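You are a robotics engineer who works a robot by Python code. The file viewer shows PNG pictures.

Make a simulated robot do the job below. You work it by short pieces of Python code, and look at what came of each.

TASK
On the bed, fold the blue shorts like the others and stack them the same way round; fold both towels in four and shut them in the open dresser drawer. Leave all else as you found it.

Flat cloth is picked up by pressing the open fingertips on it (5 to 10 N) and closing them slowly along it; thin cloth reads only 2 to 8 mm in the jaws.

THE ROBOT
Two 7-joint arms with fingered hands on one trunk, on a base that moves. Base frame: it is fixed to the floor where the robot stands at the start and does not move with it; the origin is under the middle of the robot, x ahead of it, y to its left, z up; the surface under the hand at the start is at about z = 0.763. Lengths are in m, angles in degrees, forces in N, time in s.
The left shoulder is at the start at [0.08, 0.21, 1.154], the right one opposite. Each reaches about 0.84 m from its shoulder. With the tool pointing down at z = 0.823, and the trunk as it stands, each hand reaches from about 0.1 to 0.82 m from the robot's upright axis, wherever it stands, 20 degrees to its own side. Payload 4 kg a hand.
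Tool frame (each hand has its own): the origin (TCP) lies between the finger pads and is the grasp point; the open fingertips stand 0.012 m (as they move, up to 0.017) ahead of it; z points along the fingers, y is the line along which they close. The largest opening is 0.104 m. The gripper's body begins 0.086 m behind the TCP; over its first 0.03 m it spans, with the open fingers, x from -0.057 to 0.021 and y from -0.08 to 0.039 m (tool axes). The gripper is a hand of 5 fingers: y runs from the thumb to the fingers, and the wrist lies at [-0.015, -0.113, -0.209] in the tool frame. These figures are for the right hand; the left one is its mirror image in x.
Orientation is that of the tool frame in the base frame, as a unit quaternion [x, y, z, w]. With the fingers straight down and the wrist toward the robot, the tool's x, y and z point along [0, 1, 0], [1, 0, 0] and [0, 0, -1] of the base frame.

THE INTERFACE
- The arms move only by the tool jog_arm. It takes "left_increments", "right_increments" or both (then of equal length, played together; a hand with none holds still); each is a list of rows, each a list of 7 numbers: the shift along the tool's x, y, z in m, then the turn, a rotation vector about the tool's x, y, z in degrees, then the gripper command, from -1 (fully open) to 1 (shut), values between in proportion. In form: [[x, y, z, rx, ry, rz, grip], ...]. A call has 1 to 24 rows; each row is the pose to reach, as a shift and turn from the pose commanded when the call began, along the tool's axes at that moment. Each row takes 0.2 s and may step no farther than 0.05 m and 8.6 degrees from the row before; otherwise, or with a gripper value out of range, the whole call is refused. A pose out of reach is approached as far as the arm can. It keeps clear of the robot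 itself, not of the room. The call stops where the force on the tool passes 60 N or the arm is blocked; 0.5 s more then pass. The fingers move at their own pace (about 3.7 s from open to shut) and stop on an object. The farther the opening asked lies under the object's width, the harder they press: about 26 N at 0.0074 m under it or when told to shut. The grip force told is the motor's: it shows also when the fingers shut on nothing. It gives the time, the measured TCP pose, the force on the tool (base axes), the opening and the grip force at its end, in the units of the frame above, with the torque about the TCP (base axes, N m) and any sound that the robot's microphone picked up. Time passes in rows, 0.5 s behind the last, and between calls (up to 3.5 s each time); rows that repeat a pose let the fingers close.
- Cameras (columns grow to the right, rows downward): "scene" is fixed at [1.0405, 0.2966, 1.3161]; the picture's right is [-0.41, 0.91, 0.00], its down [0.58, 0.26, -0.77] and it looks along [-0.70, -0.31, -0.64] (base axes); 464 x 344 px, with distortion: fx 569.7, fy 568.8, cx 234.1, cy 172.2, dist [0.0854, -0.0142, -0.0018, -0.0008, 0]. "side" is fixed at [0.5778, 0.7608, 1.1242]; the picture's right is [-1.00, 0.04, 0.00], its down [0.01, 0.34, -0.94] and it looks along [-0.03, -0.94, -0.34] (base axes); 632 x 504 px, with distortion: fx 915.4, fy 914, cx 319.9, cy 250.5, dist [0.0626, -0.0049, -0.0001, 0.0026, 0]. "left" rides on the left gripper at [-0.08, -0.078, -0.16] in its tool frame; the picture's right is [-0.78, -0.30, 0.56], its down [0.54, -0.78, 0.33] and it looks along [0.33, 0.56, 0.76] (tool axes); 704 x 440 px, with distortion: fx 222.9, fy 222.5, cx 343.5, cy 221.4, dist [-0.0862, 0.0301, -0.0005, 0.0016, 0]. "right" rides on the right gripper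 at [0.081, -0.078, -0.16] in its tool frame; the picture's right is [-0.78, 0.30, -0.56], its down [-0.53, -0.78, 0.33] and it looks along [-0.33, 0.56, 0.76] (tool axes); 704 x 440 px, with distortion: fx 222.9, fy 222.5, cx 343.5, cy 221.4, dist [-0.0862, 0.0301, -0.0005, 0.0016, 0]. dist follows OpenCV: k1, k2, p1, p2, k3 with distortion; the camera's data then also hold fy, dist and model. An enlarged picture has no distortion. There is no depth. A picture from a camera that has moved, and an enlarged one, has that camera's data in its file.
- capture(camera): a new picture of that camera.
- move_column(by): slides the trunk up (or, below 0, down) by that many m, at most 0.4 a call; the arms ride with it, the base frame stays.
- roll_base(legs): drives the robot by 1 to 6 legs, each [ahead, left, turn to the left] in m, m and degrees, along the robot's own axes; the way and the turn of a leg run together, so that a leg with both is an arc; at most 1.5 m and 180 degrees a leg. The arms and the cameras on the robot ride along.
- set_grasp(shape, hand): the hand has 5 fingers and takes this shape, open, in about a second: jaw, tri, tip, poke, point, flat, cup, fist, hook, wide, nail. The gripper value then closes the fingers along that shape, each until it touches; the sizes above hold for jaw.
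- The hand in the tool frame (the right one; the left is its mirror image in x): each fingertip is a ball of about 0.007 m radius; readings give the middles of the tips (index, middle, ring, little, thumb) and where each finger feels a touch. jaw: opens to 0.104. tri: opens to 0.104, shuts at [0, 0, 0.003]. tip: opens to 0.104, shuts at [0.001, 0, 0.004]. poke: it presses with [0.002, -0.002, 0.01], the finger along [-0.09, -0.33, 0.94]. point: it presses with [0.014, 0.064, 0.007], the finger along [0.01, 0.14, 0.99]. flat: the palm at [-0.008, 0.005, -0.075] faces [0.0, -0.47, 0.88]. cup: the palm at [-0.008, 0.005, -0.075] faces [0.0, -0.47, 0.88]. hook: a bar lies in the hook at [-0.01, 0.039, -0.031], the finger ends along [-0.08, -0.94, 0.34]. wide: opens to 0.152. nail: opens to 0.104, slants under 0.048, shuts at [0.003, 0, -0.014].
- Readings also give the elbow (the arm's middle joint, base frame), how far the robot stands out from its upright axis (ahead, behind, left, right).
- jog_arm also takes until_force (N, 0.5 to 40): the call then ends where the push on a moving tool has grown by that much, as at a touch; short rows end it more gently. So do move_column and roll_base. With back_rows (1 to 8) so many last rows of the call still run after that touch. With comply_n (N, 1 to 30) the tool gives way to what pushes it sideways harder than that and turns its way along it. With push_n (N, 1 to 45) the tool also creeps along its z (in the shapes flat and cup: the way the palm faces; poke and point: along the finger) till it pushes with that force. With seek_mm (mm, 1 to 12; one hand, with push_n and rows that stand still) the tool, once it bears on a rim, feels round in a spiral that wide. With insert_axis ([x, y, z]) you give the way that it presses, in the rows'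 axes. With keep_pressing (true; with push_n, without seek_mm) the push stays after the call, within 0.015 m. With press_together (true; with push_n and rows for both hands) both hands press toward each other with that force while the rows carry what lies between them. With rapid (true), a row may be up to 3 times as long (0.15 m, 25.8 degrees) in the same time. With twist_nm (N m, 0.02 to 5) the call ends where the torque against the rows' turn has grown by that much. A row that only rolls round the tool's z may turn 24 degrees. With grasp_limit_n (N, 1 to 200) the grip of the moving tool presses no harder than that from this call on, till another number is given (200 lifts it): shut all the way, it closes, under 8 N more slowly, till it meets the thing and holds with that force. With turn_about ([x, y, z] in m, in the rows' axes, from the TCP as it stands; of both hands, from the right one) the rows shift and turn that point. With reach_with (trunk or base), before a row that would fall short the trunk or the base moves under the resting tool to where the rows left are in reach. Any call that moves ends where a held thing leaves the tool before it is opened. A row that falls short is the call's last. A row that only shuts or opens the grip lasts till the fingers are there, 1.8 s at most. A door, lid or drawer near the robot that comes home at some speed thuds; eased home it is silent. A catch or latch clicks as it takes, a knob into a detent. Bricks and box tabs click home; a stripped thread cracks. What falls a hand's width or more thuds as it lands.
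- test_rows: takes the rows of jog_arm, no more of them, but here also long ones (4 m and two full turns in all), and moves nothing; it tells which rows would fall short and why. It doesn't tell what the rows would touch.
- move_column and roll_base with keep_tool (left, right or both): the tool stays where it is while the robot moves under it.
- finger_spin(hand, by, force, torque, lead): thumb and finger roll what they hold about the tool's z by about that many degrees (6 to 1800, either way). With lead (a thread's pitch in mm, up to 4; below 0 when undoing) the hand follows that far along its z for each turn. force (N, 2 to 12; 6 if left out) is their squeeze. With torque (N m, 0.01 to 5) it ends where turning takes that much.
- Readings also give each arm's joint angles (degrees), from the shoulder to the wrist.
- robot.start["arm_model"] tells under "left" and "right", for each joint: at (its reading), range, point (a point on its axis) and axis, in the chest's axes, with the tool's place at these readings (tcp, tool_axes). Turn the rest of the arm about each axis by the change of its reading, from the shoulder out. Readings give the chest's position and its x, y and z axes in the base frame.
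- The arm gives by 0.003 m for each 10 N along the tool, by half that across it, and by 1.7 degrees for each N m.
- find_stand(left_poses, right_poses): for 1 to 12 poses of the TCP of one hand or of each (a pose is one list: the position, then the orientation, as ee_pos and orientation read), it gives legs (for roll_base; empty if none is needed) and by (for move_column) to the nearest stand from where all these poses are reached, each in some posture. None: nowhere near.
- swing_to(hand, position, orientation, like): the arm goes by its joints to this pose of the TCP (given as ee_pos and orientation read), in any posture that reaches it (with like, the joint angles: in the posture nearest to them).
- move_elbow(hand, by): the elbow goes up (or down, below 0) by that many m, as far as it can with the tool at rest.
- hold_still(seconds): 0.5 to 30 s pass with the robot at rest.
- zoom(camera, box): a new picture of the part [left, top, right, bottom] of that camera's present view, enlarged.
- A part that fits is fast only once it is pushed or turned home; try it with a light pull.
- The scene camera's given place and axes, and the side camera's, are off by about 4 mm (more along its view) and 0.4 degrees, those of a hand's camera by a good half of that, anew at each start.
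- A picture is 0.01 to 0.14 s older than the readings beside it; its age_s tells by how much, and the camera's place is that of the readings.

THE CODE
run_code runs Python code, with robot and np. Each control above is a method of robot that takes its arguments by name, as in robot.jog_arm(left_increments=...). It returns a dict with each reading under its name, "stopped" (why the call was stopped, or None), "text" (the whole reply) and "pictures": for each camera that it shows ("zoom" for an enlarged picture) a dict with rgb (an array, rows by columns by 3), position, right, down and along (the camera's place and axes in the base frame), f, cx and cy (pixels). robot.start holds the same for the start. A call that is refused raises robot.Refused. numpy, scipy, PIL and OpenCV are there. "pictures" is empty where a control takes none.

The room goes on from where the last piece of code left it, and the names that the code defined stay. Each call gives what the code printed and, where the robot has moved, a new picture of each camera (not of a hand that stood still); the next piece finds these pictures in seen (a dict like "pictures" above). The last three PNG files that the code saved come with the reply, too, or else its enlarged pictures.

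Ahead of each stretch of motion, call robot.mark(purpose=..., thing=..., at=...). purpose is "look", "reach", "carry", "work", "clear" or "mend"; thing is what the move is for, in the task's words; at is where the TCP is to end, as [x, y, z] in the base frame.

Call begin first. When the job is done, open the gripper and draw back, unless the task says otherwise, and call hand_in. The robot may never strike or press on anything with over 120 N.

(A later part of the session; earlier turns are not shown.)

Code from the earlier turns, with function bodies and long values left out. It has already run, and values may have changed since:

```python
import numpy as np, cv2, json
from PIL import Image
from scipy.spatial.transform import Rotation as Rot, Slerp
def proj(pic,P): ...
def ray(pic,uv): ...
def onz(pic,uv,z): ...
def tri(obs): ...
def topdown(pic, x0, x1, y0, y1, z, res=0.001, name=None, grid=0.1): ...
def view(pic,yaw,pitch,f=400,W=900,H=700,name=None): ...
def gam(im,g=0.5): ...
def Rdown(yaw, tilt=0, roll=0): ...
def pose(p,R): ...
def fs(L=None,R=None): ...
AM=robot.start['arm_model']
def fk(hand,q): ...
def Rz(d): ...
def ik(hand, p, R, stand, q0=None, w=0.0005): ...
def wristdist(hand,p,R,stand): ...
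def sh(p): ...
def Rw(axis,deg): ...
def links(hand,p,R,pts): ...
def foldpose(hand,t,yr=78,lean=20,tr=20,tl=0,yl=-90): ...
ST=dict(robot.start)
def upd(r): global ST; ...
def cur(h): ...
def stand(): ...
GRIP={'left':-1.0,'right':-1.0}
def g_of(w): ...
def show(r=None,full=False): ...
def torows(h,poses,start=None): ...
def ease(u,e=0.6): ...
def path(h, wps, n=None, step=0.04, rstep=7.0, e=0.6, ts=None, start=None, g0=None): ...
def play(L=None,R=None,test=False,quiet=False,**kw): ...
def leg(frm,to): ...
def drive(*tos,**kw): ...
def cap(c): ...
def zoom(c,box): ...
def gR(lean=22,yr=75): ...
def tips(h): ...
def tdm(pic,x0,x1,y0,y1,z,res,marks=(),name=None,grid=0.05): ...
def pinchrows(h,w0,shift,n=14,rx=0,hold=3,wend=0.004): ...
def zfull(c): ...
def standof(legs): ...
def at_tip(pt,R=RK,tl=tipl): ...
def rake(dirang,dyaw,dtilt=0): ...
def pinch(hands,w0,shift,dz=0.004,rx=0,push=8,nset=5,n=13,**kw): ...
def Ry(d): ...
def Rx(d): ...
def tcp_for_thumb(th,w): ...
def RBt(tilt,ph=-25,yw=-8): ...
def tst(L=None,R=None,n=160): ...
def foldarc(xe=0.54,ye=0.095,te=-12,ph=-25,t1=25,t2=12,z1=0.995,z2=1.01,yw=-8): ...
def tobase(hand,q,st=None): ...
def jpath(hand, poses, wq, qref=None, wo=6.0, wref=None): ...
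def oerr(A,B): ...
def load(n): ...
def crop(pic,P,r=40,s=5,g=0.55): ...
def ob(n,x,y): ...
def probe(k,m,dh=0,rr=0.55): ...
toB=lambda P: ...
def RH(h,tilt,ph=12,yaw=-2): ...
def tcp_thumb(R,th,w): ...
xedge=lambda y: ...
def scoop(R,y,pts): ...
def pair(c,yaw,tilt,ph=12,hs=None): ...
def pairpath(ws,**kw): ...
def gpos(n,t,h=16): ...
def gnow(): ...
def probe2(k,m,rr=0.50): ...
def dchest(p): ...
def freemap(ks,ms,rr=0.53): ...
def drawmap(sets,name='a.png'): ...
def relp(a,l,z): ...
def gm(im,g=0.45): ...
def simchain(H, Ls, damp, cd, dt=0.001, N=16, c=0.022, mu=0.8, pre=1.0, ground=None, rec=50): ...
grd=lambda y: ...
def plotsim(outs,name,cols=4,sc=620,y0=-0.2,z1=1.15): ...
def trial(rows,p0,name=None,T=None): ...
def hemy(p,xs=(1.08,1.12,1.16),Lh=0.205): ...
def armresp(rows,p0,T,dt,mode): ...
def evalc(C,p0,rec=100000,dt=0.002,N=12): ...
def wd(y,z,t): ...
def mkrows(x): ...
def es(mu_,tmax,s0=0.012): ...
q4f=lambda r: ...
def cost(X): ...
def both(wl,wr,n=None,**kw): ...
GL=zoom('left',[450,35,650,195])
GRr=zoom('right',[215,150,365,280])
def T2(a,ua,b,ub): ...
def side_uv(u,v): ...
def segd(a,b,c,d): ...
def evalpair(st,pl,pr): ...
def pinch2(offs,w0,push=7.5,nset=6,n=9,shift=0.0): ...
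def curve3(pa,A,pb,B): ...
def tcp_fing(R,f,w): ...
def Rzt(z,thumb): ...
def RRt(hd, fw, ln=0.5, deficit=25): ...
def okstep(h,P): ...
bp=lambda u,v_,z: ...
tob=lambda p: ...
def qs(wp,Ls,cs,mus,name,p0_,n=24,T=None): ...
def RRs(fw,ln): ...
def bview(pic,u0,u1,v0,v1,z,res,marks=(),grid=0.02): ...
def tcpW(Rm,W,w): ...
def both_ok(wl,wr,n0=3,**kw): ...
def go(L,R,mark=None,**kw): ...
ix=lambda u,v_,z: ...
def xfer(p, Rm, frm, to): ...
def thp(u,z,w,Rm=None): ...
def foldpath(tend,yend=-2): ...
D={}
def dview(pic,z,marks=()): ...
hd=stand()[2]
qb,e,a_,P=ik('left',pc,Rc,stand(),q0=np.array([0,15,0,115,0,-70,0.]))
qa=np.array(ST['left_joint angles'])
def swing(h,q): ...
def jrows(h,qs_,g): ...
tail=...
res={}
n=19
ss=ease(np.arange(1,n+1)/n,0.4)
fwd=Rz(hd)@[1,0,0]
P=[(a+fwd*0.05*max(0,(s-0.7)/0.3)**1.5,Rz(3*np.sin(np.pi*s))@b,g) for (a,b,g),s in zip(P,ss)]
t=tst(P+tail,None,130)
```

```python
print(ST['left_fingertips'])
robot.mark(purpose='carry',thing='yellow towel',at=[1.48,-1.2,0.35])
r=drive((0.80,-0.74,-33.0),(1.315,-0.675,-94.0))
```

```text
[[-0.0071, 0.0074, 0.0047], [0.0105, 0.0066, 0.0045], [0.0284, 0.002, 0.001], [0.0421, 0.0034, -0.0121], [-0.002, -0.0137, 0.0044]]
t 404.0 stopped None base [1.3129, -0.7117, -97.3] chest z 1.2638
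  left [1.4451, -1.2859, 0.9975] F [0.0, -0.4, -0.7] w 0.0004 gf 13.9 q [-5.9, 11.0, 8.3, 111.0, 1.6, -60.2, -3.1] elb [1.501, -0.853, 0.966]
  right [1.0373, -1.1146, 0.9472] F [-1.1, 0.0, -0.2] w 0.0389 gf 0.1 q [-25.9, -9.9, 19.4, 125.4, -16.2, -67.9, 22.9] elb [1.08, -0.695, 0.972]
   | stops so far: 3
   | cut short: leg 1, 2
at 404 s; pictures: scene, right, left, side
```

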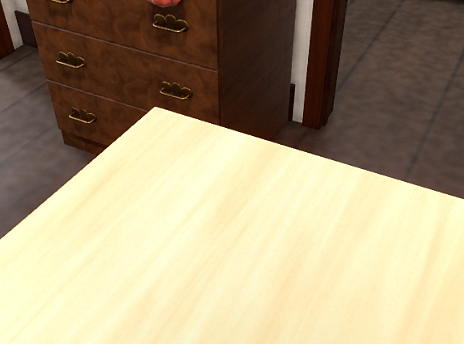

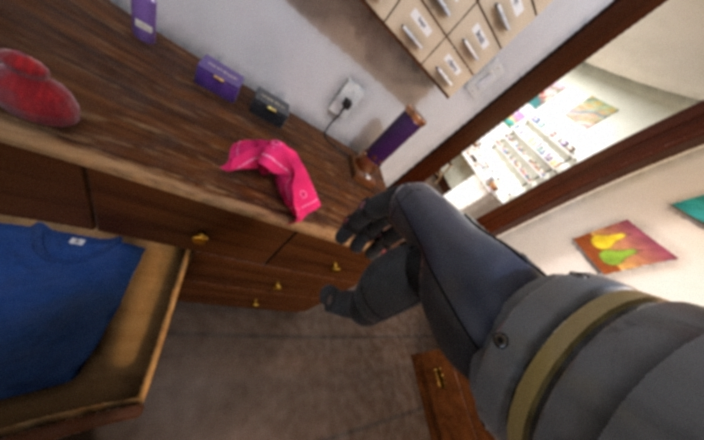

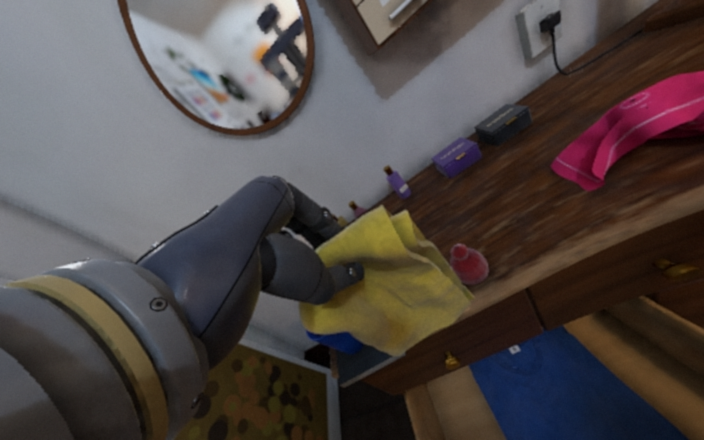

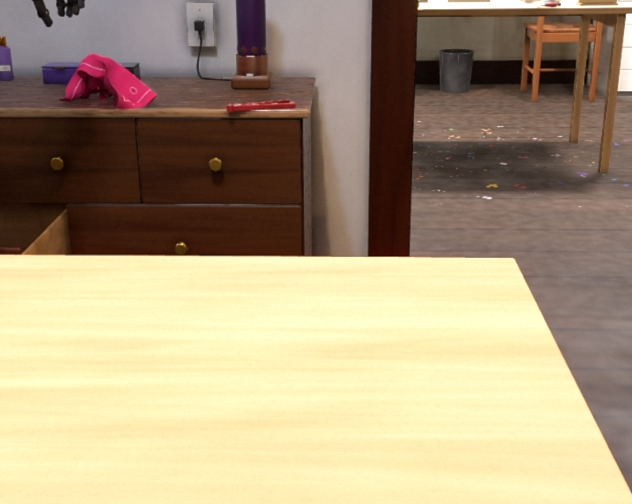

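```python
import inspect
pl=cap('left');pr=cap('right')
Image.fromarray(gm(pl['rgb'],0.6)).resize((1408,880)).save('a.png');Image.fromarray(gm(pr['rgb'],0.6)).resize((1408,880)).save('b.png')
print(cur('left'),cur('right'),stand(),ST['chest position'],ST['trunk travel left (down, up)'],ST['stands out'])
print(ST['left_fingertips'])
```

```text
(array([ 1.4451, -1.2859,  0.9975]), array([[ 0.99180077, -0.11407328, -0.05760658],
       [-0.127704  , -0.90158325, -0.41332715],
       [-0.00478755,  0.41729477, -0.90875858]])) (array([ 1.0373, -1.1146,  0.9472]), array([[ 0.9234462 , -0.37063213, -0.09939286],
       [-0.38372412, -0.89307405, -0.2348926 ],
       [-0.00170644,  0.25505012, -0.96692633]])) (1.3129, -0.7117, -97.3, 1.2638) [1.3145, -0.7136, 1.2638] [-0.639, 0.201] [0.59, 0.27, 0.28, 0.3]
[[-0.0071, 0.0074, 0.0047], [0.0112, 0.0056, 0.0042], [0.0278, 0.001, 0.0003], [0.0419, 0.002, -0.0118], [-0.005, -0.0129, 0.0043]]
at 405 s; pictures: a.png, b.png
```

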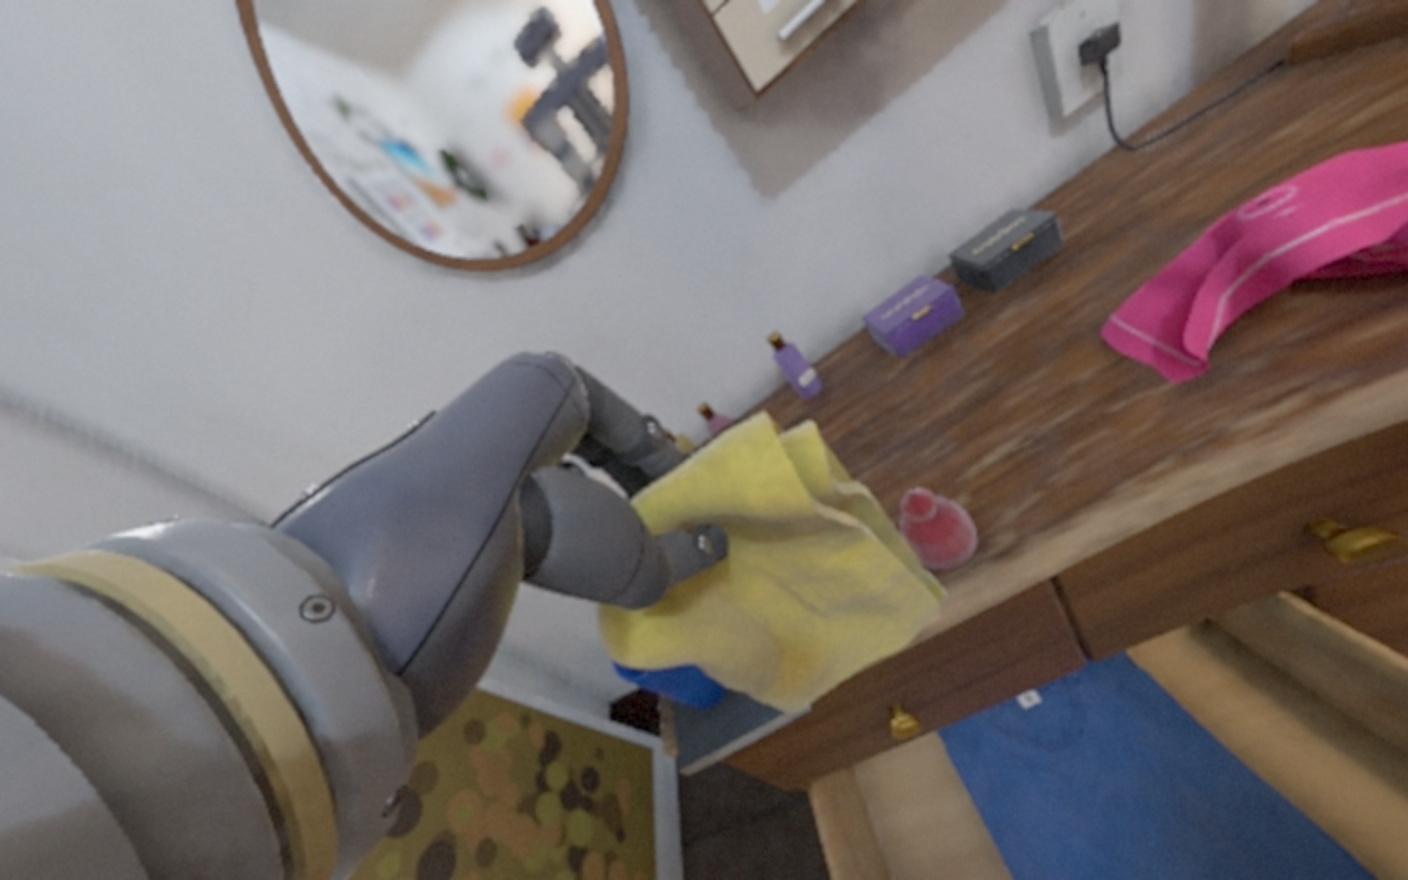

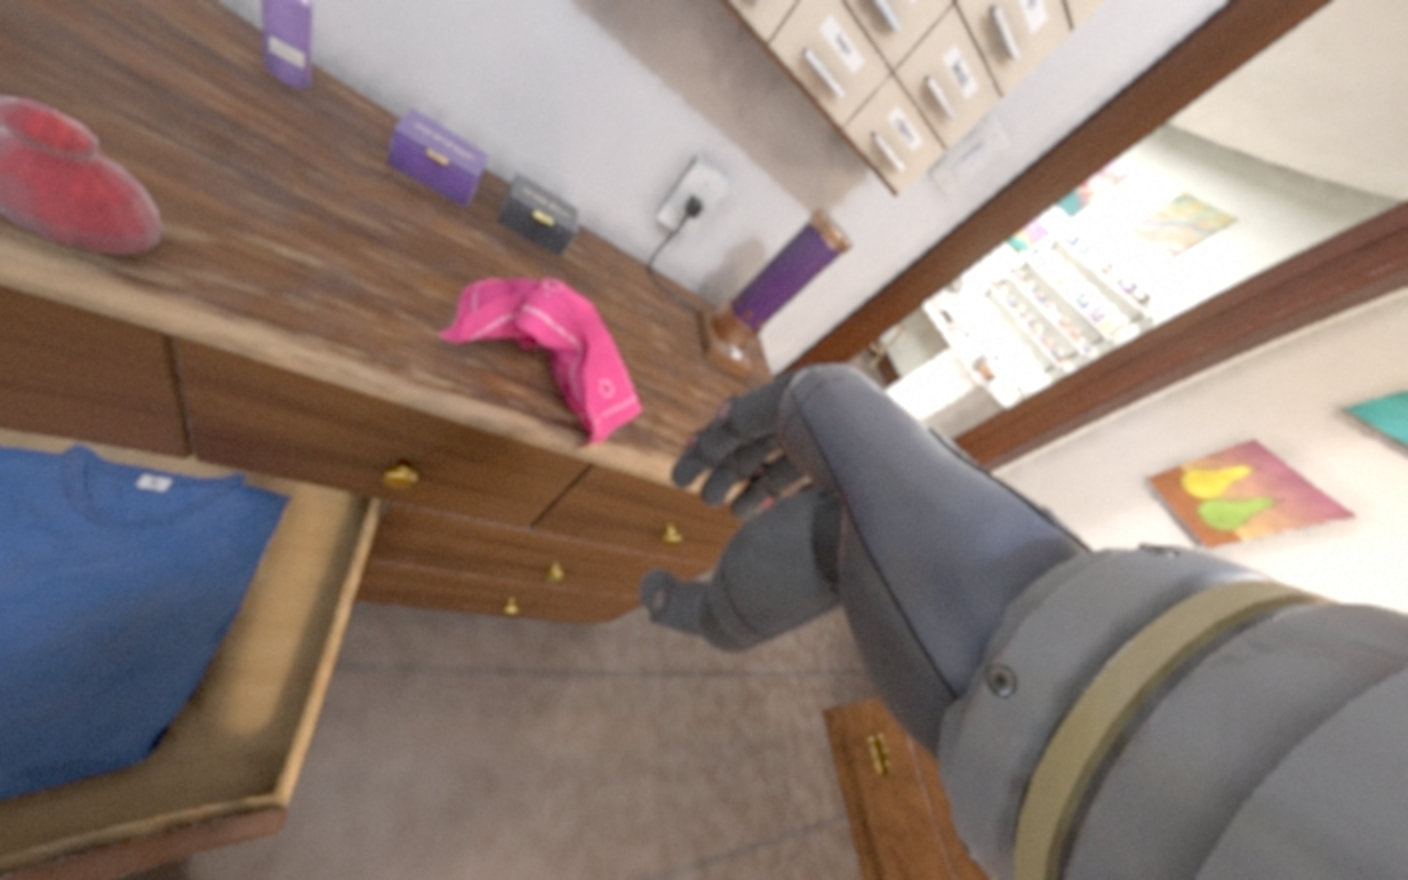

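```python
def T2(a,b): 
    p,r=tri([(pl,np.array(a)/2-0.25),(pr,np.array(b)/2-0.25)]);return np.round(p,3),r
for nm,a,b in [('label',(1029,699),(153,483)),('knob',(1352,543),(400,475)),('div bottom',(1088,660),(188,455)),('div top',(1053,580),(168,337)),('bottle cap',(918,497),(50,115)),('side wall/carcass',(1285,593),(380,500))]:
    print(nm,*T2(a,b))
print(D)
print(onz(pl,np.array([[902,720],[812,785],[848,770]])/2,0.56),onz(pl,np.array([[812,785],[848,770]])/2,0.468))
for z in (0.31,0.33,0.35):
    print(z,onz(pr,np.array([[290,497],[155,757],[153,483]])/2,z).round(3).tolist(), onz(pl,np.array([[940,730],[1015,879],[1127,653]])/2,z).round(3).tolist())
```

```text
label [ 1.365 -1.41   0.3  ] [0. 0.]
knob [ 1.115 -1.317  0.595] [0.0001 0.0001]
div bottom [ 1.298 -1.346  0.509] [0.0006 0.0006]
div top [ 1.297 -1.346  0.688] [0.0011 0.0011]
bottle cap [ 1.344 -1.404  0.795] [0. 0.]
side wall/carcass [ 1.122 -1.343  0.475] [0.0014 0.0014]
{'front top far': array([ 1.6809084 , -1.06220421,  0.49091887]), 'front top near': array([ 1.13184721, -1.02347482,  0.49330359]), 'front bot near': array([ 1.13691074, -1.02849865,  0.28250897]), 'front bot far': array([ 1.70227536, -1.08207257,  0.26494579]), 'knob': array([ 1.39935201, -1.01149239,  0.39350492]), 'near side at carcass': array([ 1.11497118, -1.35733989,  0.46758733]), 'far side at carcass': array([ 1.64154005, -1.40326262,  0.46727684]), 'floor back far': array([ 1.61695102, -1.47848714,  0.31098872]), 'shirt back far': array([ 1.48368265, -1.42253906,  0.31087571]), 'collar far': array([ 1.42311479, -1.43897752,  0.31032079]), 'collar near': array([ 1.2819307 , -1.43625182,  0.30543489]), 'label': array([ 1.35690057, -1.40884277,  0.30260346])}
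[[ 1.48949026 -1.35772358  0.56      ]
 [ 1.61468725 -1.34094632  0.56      ]
 [ 1.56836767 -1.33857958  0.56      ]] [[ 1.65355108 -1.37456334  0.468     ]
 [ 1.59950176 -1.37180164  0.468     ]]
0.31 [[1.226, -1.409, 0.31], [1.248, -1.102, 0.31], [1.361, -1.404, 0.31]] [[1.494, -1.421, 0.31], [1.509, -1.259, 0.31], [1.228, -1.402, 0.31]]
0.33 [[1.224, -1.4, 0.33], [1.246, -1.1, 0.33], [1.356, -1.395, 0.33]] [[1.492, -1.414, 0.33], [1.506, -1.256, 0.33], [1.232, -1.396, 0.33]]
0.35 [[1.222, -1.39, 0.35], [1.244, -1.098, 0.35], [1.351, -1.385, 0.35]] [[1.489, -1.407, 0.35], [1.503, -1.253, 0.35], [1.236, -1.389, 0.35]]
at 405 s; pictures: none, as the robot has not moved
```

```python
print(onz(pl,np.array([[902,720]])/2,0.595))
DZ=0.33
X=1.49
def dpt(x,y,z): return np.array([x+(y+1.2)*np.tan(np.radians(4)),y,z])
lay=[(dpt(X,-1.225,0.85-DZ),Rdown(-94,28)),(dpt(X,-1.295,0.475),Rdown(-94,28)),(dpt(X,-1.305,0.44),Rdown(-94,24)),(dpt(X,-1.27,0.385),Rdown(-94,12)),(dpt(X,-1.215,0.335),Rdown(-94,-3))]
gl=GRIP['left'];print(gl)
P=path('left',[(p+[0,0,DZ],R,gl) for p,R in lay])
print(len(P),tst(P,None,300))
o,Q=jpath('left',P,[.005]*7)
print(Q.round(0)[::2]);print(np.array(AM['left']['range']).T)
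# clearance of the hand's back from the drawer's front
body=np.array([[0,-0.08,-0.1],[0,-0.125,-0.162],[0,-0.155,-0.19],[-0.08,-0.1,-0.16]])
for p,R in lay: print((p+body@R.T)[:,1:].round(3).tolist())
```

```text
[[ 1.4826534  -1.34386937  0.595     ]]
1.0
16 every row is in reach
[[ -6.   6.   9. 112.   2. -57.  -3.]
 [ -5.  -5.   9. 113.   5. -46.  -4.]
 [ -5. -12.  10. 108.   7. -32.  -6.]
 [ -5. -13.  10.  98.   8. -20.  -6.]
 [ -4.   1.  11.  80.  12. -17. -13.]
 [ -4.   5.  12.  70.   9. -21. -12.]
 [ -4.   5.  12.  68.   5. -29.  -9.]
 [ -4.   5.  12.  66.   4. -34.  -8.]]
[[-107.  -66. -147.    2. -164. -115. -172.]
 [ 107.  124.  147.  147.  164.  115.  172.]]
[[-1.108, 0.571], [-1.039, 0.604], [-0.999, 0.615], [-1.056, 0.614]]
[[-1.178, 0.526], [-1.109, 0.559], [-1.069, 0.57], [-1.126, 0.569]]
[[-1.192, 0.499], [-1.125, 0.537], [-1.087, 0.551], [-1.143, 0.545]]
[[-1.171, 0.466], [-1.114, 0.517], [-1.079, 0.539], [-1.134, 0.521]]
[[-1.141, 0.439], [-1.099, 0.503], [-1.071, 0.533], [-1.118, 0.5]]
at 405 s; pictures: scene, side
```

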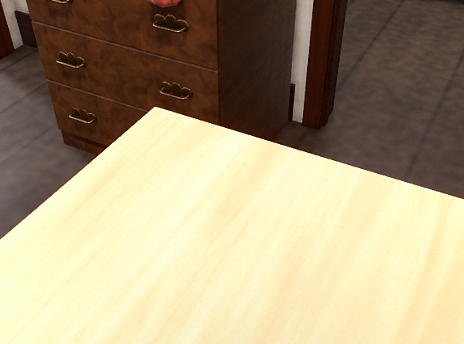

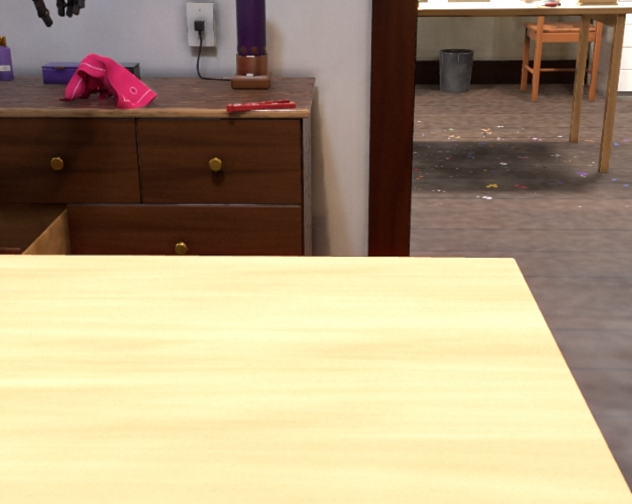

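```python
X=1.48
L,_=both_ok([(np.array([1.46,-1.23,0.97]),Rdown(-95,26),gl),(dpt(X,-1.215,0.87),Rdown(-94,28),gl)],None,5)
r=go(L,None,('carry','yellow towel',dpt(X,-1.215,0.335).tolist()))
if r and not r['stopped']:
    r=upd(robot.move_column(by=-0.33));show(r)
pl=cap('left');pr=cap('right')
Image.fromarray(gm(pl['rgb'],0.6)).resize((1408,880)).save('a.png');Image.fromarray(gm(pr['rgb'],0.6)).resize((1408,880)).save('b.png')
```

```text
t 407.4 stopped None base [1.313, -0.7118, -97.4] chest z 1.2638
  left [1.48, -1.2152, 0.8706] F [1.1, 1.2, 0.7] w 0.0004 gf 14.0 q [-5.4, -15.8, 8.7, 106.0, 1.4, -25.2, 0.8] elb [1.532, -0.718, 0.981]
  right [1.0369, -1.1145, 0.9472] F [0.0, 0.1, -0.4] w 0.0389 gf 0.1 q [-25.9, -9.8, 19.5, 125.3, -16.2, -67.9, 22.8] elb [1.08, -0.696, 0.971]
   | left joints allow a turn about the tool's z of: [140.0, -290.0]
   | stops so far: 3
t 411.9 stopped None base [1.313, -0.7118, -97.4] chest z 0.9336
  left [1.4797, -1.215, 0.5418] F [1.1, 1.3, -0.9] w 0.0004 gf 14.3 q [-6.2, -15.8, 9.2, 106.2, 1.0, -25.4, 1.3] elb [1.533, -0.718, 0.65]
  right [1.0374, -1.1143, 0.6181] F [0.7, -0.6, 1.8] w 0.0389 gf 0.0 q [-25.8, -9.6, 19.3, 125.4, -16.3, -68.1, 22.8] elb [1.08, -0.697, 0.641]
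   | stops so far: 3
at 412 s; pictures: scene, right, left, side, a.png, b.png
```

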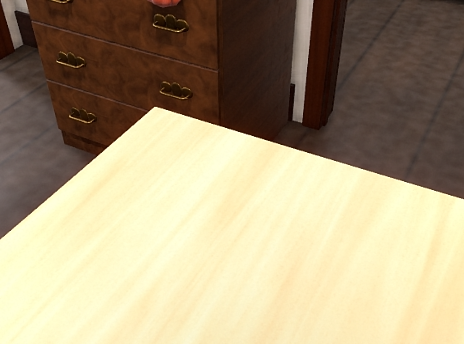

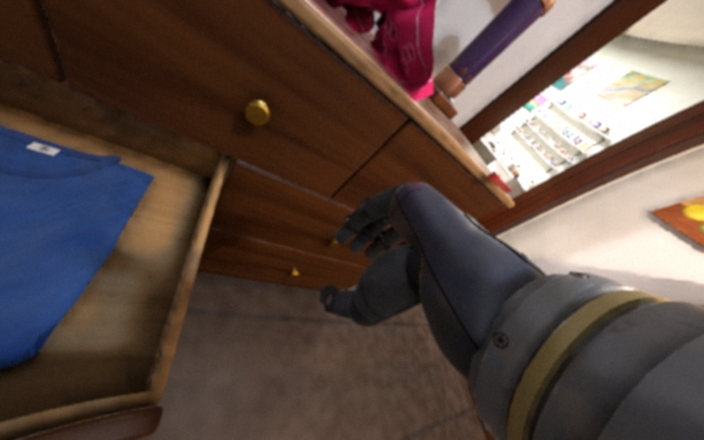

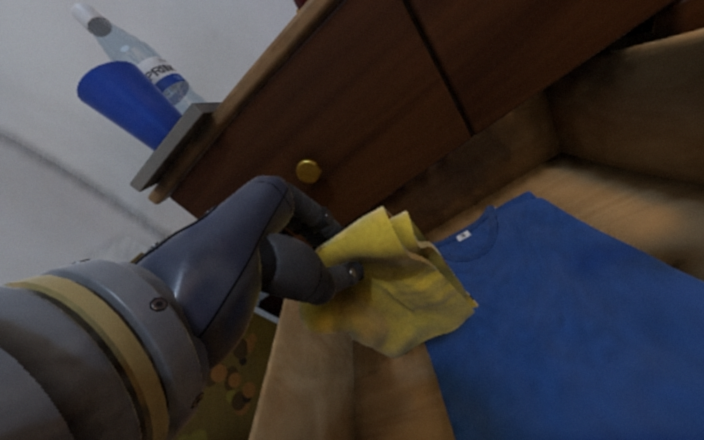

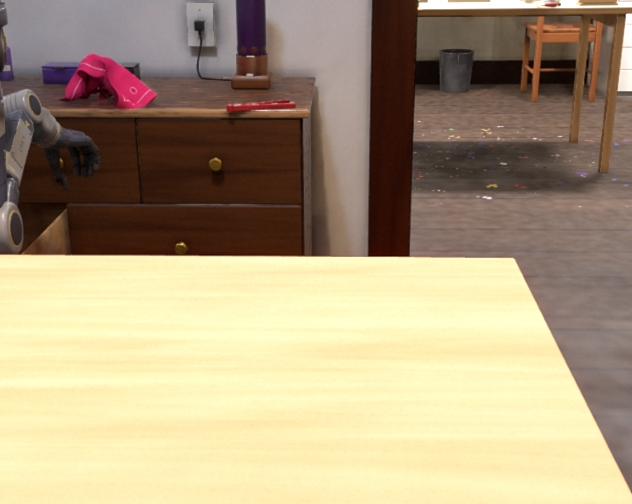

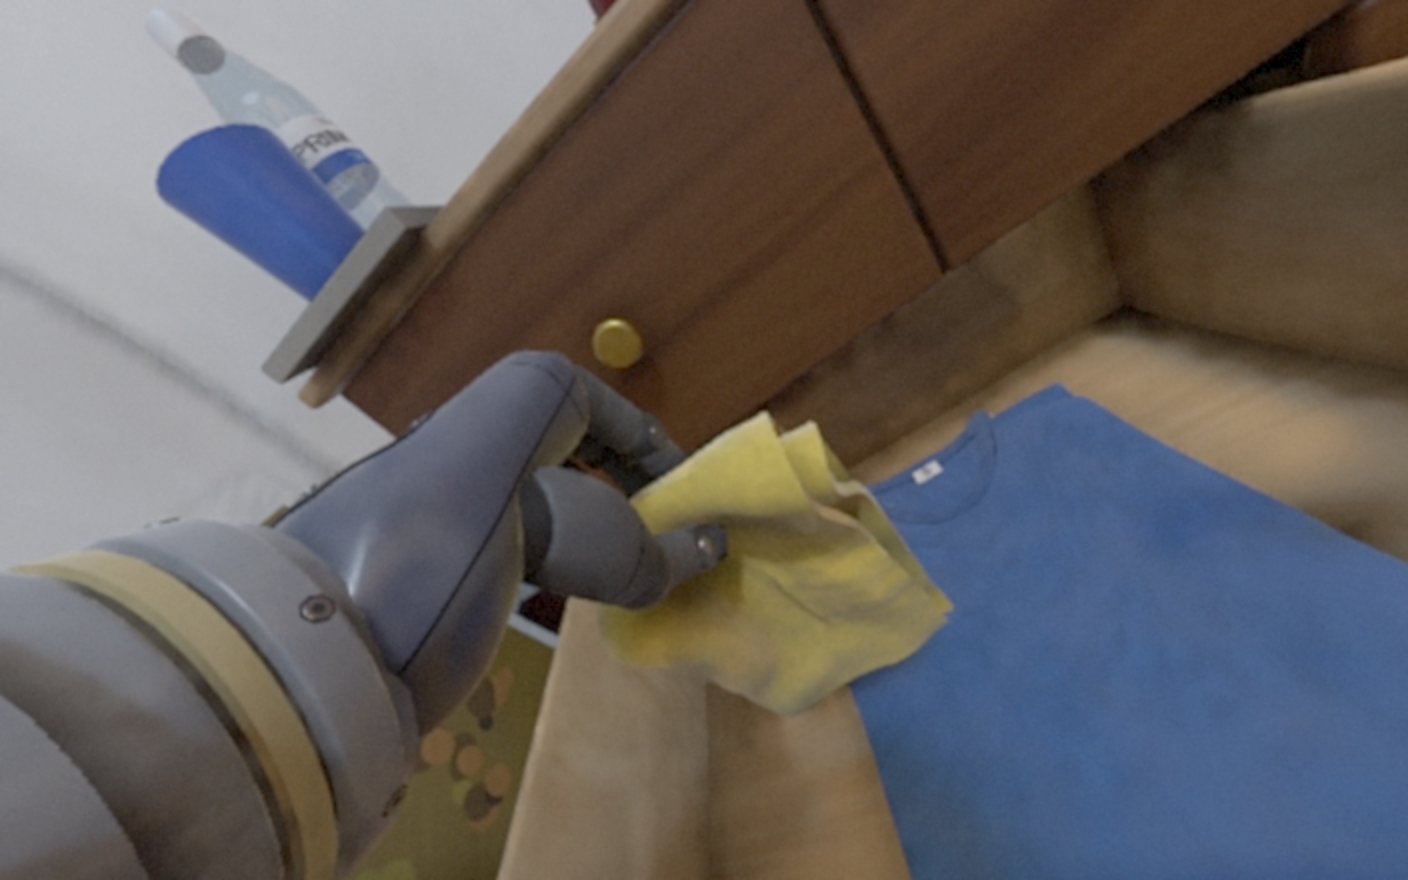

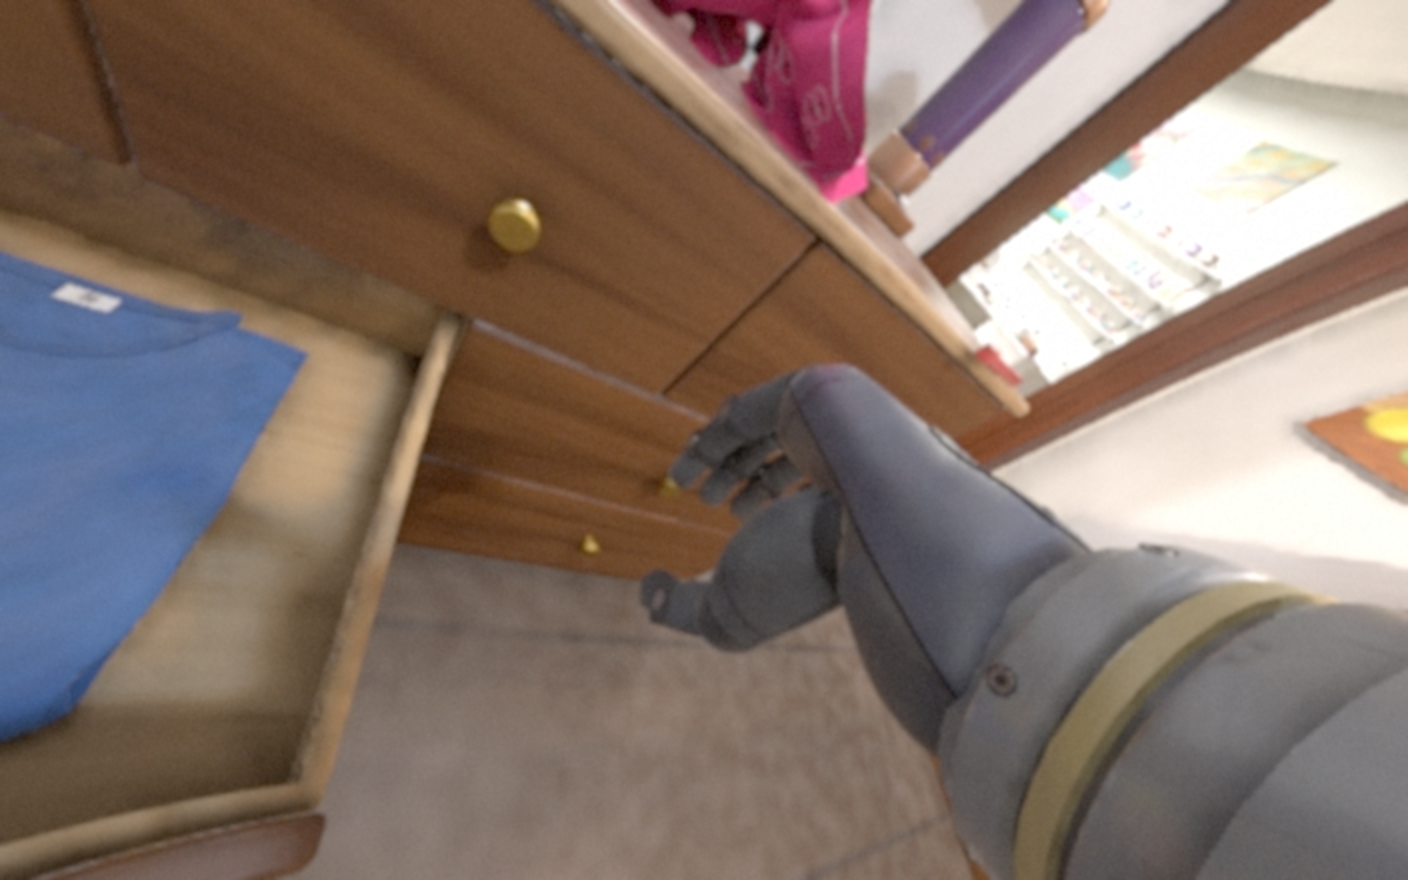

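```python
print(proj(pl,[1.4827,-1.344,0.595])*2)
print(T2((928,472),(86,298)),T2((1058,385),(303,355)),T2((947,270),(131,168)))
print(onz(pl,np.array([[617,342]])/2,0.595))
for z in (0.30,):
    print(onz(pl,np.array([[1125,308],[708,690],[710,879],[850,690],[910,879]])/2,z).round(3))
print(onz(pl,np.array([[568,600],[498,879]])/2,0.47).round(3))
# packet's lower corners, if 0.15 below the pinch
for z in (0.39,0.40,0.41): print(z,onz(pl,np.array([[950,607],[785,712]])/2,z).round(3).tolist())
```

```text
[[625.13183592 349.78574063]]
(array([ 1.362, -1.405,  0.309]), array([0.0012, 0.0012])) (array([ 1.228, -1.405,  0.313]), array([0.0015, 0.0015])) (array([ 1.295, -1.345,  0.503]), array([0.0018, 0.0018]))
[[ 1.49511871 -1.38848982  0.595     ]]
[[ 1.122 -1.459  0.3  ]
 [ 1.65  -1.317  0.3  ]
 [ 1.665 -1.176  0.3  ]
 [ 1.515 -1.258  0.3  ]
 [ 1.522 -1.146  0.3  ]]
[[ 1.668 -1.332  0.47 ]
 [ 1.677 -1.15   0.47 ]]
0.39 [[1.415, -1.226, 0.39], [1.531, -1.213, 0.39]]
0.4 [[1.414, -1.219, 0.4], [1.526, -1.208, 0.4]]
0.41 [[1.414, -1.213, 0.41], [1.522, -1.202, 0.41]]
at 412 s; pictures: none, as the robot has not moved
```

```python
X=1.47
lay=[(dpt(X,-1.275,0.505),Rdown(-94,31)),(dpt(X,-1.318,0.468),Rdown(-94,31)),(dpt(X,-1.30,0.428),Rdown(-94,21)),(dpt(X,-1.25,0.375),Rdown(-94,4)),(dpt(X,-1.203,0.337),Rdown(-94,-10))]
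L=path('left',[(p,R,gl) for p,R in lay],n=18)
print(okstep('left',L))
for p,R,g in L[::2]: print(p.round(3),(p+body@R.T)[:,1:].round(3).tolist())
r=go(L,None,('carry','yellow towel'))
pl=cap('left')
Image.fromarray(gm(pl['rgb'],0.6)).resize((1408,880)).save('a.png')
```

```text
True
[ 1.477 -1.223  0.537] [[-1.106, 0.587], [-1.037, 0.62], [-0.997, 0.63], [-1.054, 0.63]]
[ 1.47  -1.248  0.523] [[-1.129, 0.57], [-1.06, 0.602], [-1.02, 0.612], [-1.077, 0.613]]
[ 1.464 -1.281  0.501] [[-1.162, 0.545], [-1.091, 0.575], [-1.051, 0.584], [-1.108, 0.586]]
[ 1.462 -1.318  0.468] [[-1.198, 0.513], [-1.128, 0.543], [-1.088, 0.551], [-1.145, 0.554]]
[ 1.463 -1.302  0.431] [[-1.191, 0.494], [-1.126, 0.535], [-1.088, 0.55], [-1.144, 0.542]]
[ 1.465 -1.277  0.4  ] [[-1.177, 0.48], [-1.12, 0.531], [-1.085, 0.552], [-1.139, 0.535]]
[ 1.467 -1.25   0.375] [[-1.163, 0.469], [-1.114, 0.528], [-1.083, 0.554], [-1.134, 0.528]]
[ 1.468 -1.226  0.355] [[-1.152, 0.459], [-1.111, 0.524], [-1.083, 0.553], [-1.13, 0.52]]
[ 1.469 -1.209  0.341] [[-1.144, 0.452], [-1.109, 0.52], [-1.083, 0.552], [-1.128, 0.514]]
t 416.6 stopped None base [1.313, -0.7118, -97.4] chest z 0.9341
  left [1.4684, -1.2045, 0.3386] F [1.0, -2.3, 4.9] w 0.0004 gf 13.9 q [-4.3, 7.6, 8.9, 65.2, -0.4, -45.4, -1.1] elb [1.505, -0.836, 0.634]
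  right [1.0367, -1.1139, 0.6172] F [0.8, -0.4, 2.2] w 0.0389 gf 0.0 q [-25.7, -9.9, 19.3, 125.3, -16.2, -67.8, 22.9] elb [1.08, -0.696, 0.642]
   | left joints allow a turn about the tool's z of: [90.0, -100.0]
   | stops so far: 3
at 417 s; pictures: scene, left, side, a.png
```

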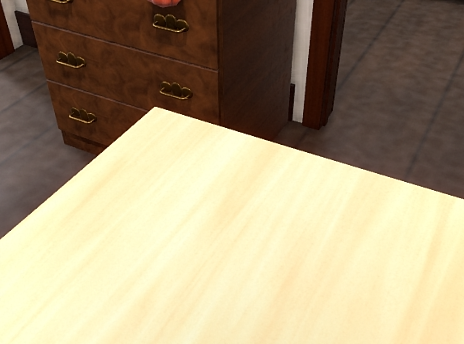

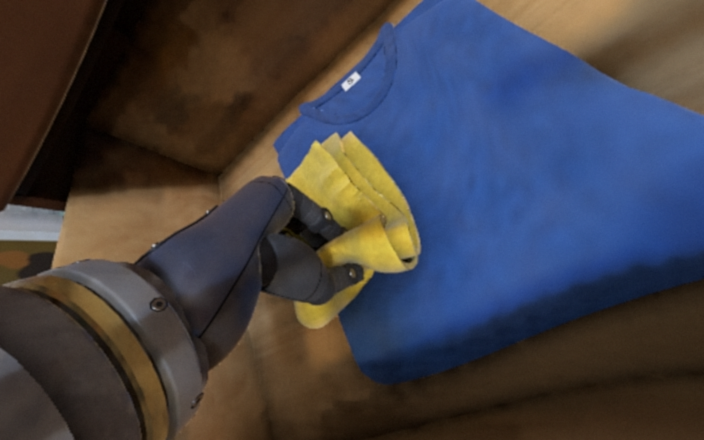

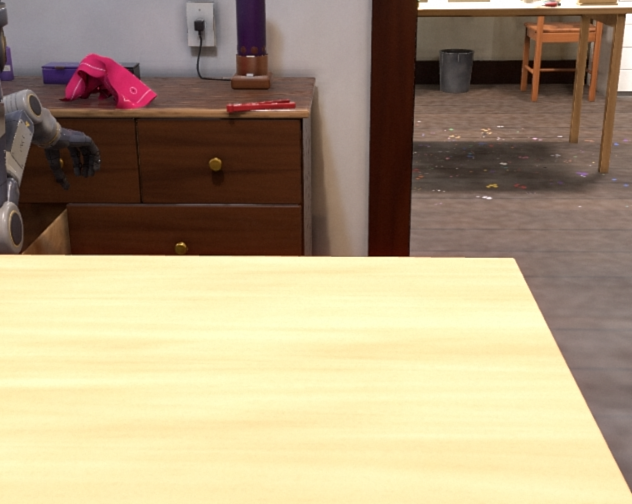

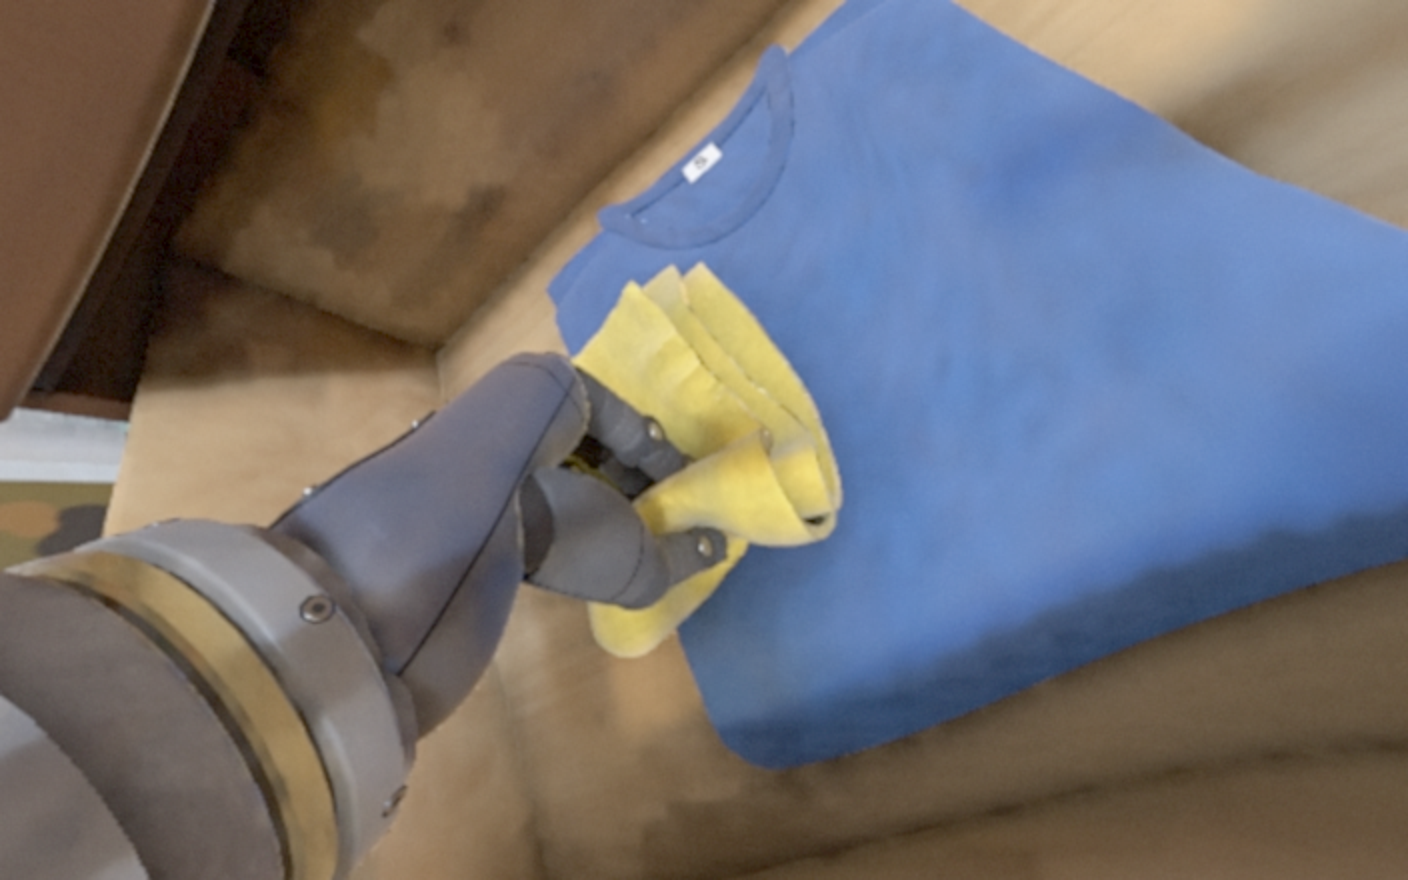

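```python
L=path('left',[(dpt(X,-1.19,0.341),Rdown(-94,-14),g_of(0.018)),(dpt(X,-1.165,0.346),Rdown(-94,-21),g_of(0.034)),(dpt(X,-1.145,0.356),Rdown(-94,-26),g_of(0.044)),(dpt(X,-1.145,0.39),Rdown(-94,-24),g_of(0.044)),(dpt(X,-1.17,0.45),Rdown(-94,-14),g_of(0.044))],n=15,ts=[4,7,9.5,12,15],e=0.0)
print(okstep('left',L))
for p,R,g in L[::2]: print(p.round(3),(p+body@R.T)[:,1:].round(3).tolist())
r=go(L,None,('clear','yellow towel'))
pl=cap('left')
Image.fromarray(gm(pl['rgb'],0.6)).resize((1408,880)).save('a.png')
```

```text
True
[ 1.469 -1.203  0.339] [[-1.143, 0.452], [-1.111, 0.521], [-1.086, 0.554], [-1.129, 0.515]]
[ 1.47  -1.195  0.34 ] [[-1.14, 0.455], [-1.11, 0.526], [-1.087, 0.56], [-1.128, 0.519]]
[ 1.471 -1.183  0.342] [[-1.135, 0.461], [-1.109, 0.533], [-1.088, 0.568], [-1.127, 0.524]]
[ 1.472 -1.165  0.346] [[-1.126, 0.468], [-1.107, 0.542], [-1.089, 0.579], [-1.123, 0.531]]
[ 1.474 -1.146  0.353] [[-1.116, 0.478], [-1.102, 0.553], [-1.086, 0.591], [-1.118, 0.54]]
[ 1.474 -1.145  0.374] [[-1.114, 0.498], [-1.1, 0.573], [-1.084, 0.611], [-1.116, 0.561]]
[ 1.474 -1.149  0.407] [[-1.109, 0.529], [-1.089, 0.603], [-1.071, 0.64], [-1.106, 0.592]]
[ 1.472 -1.17   0.45 ] [[-1.117, 0.566], [-1.088, 0.637], [-1.066, 0.672], [-1.106, 0.629]]
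t 420.9 stopped None base [1.313, -0.7118, -97.4] chest z 0.934
  left [1.4718, -1.169, 0.4462] F [-0.6, 0.6, -1.5] w 0.0434 gf 0.0 q [-4.8, 3.6, 8.1, 91.2, -0.7, -72.2, 0.1] elb [1.51, -0.815, 0.633]
  right [1.0369, -1.114, 0.6172] F [0.8, -0.4, 2.2] w 0.0389 gf 0.1 q [-25.7, -9.8, 19.3, 125.3, -16.2, -67.8, 22.8] elb [1.08, -0.696, 0.642]
   | left joints allow a turn about the tool's z of: [160.0, -160.0]
   | stops so far: 3
at 421 s; pictures: scene, left, side, a.png
```

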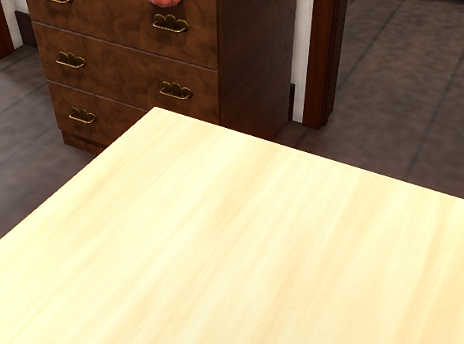

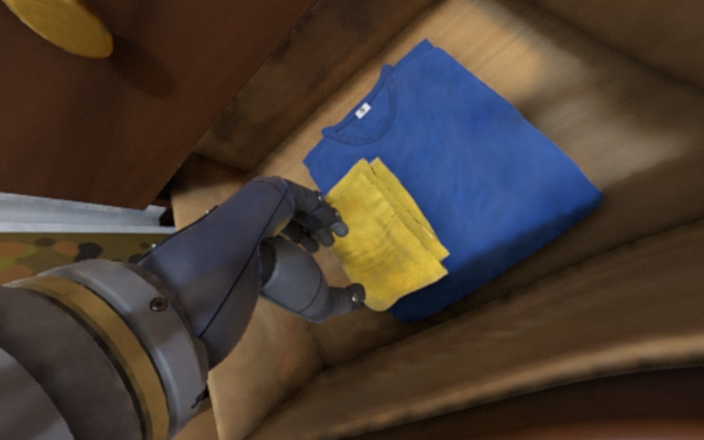

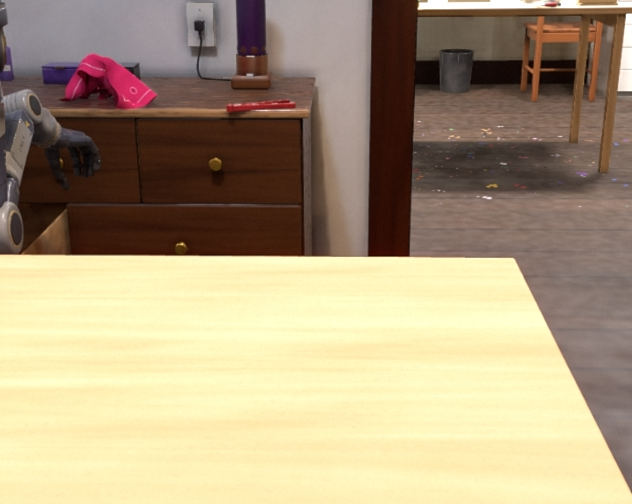

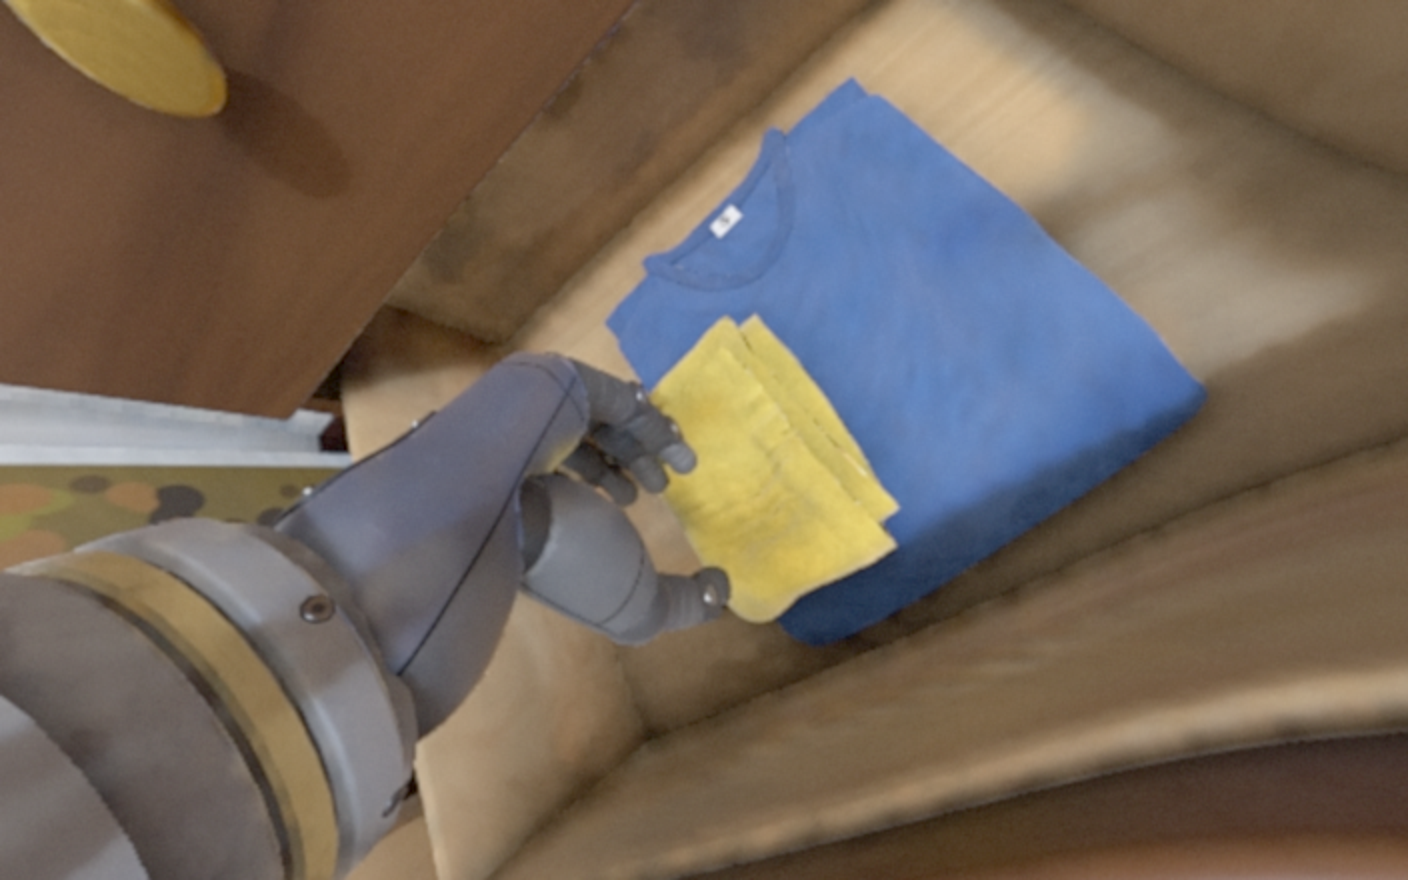

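```python
PY=pl
im=tdm(pl,1.15,1.65,-1.48,-1.05,0.32,0.0006)
Image.fromarray(gm(im,0.6)).save('a.png')
print(GL['position'],GRr['position'],GL['rgb'].shape)
Image.fromarray(GL['rgb']).save('b.png');Image.fromarray(GRr['rgb']).save('c.png')
```

```text
[ 1.0266 -0.222   1.1613] [ 1.1884 -0.2257  1.1595] (442, 704, 3)
at 421 s; pictures: a.png, b.png, c.png
```

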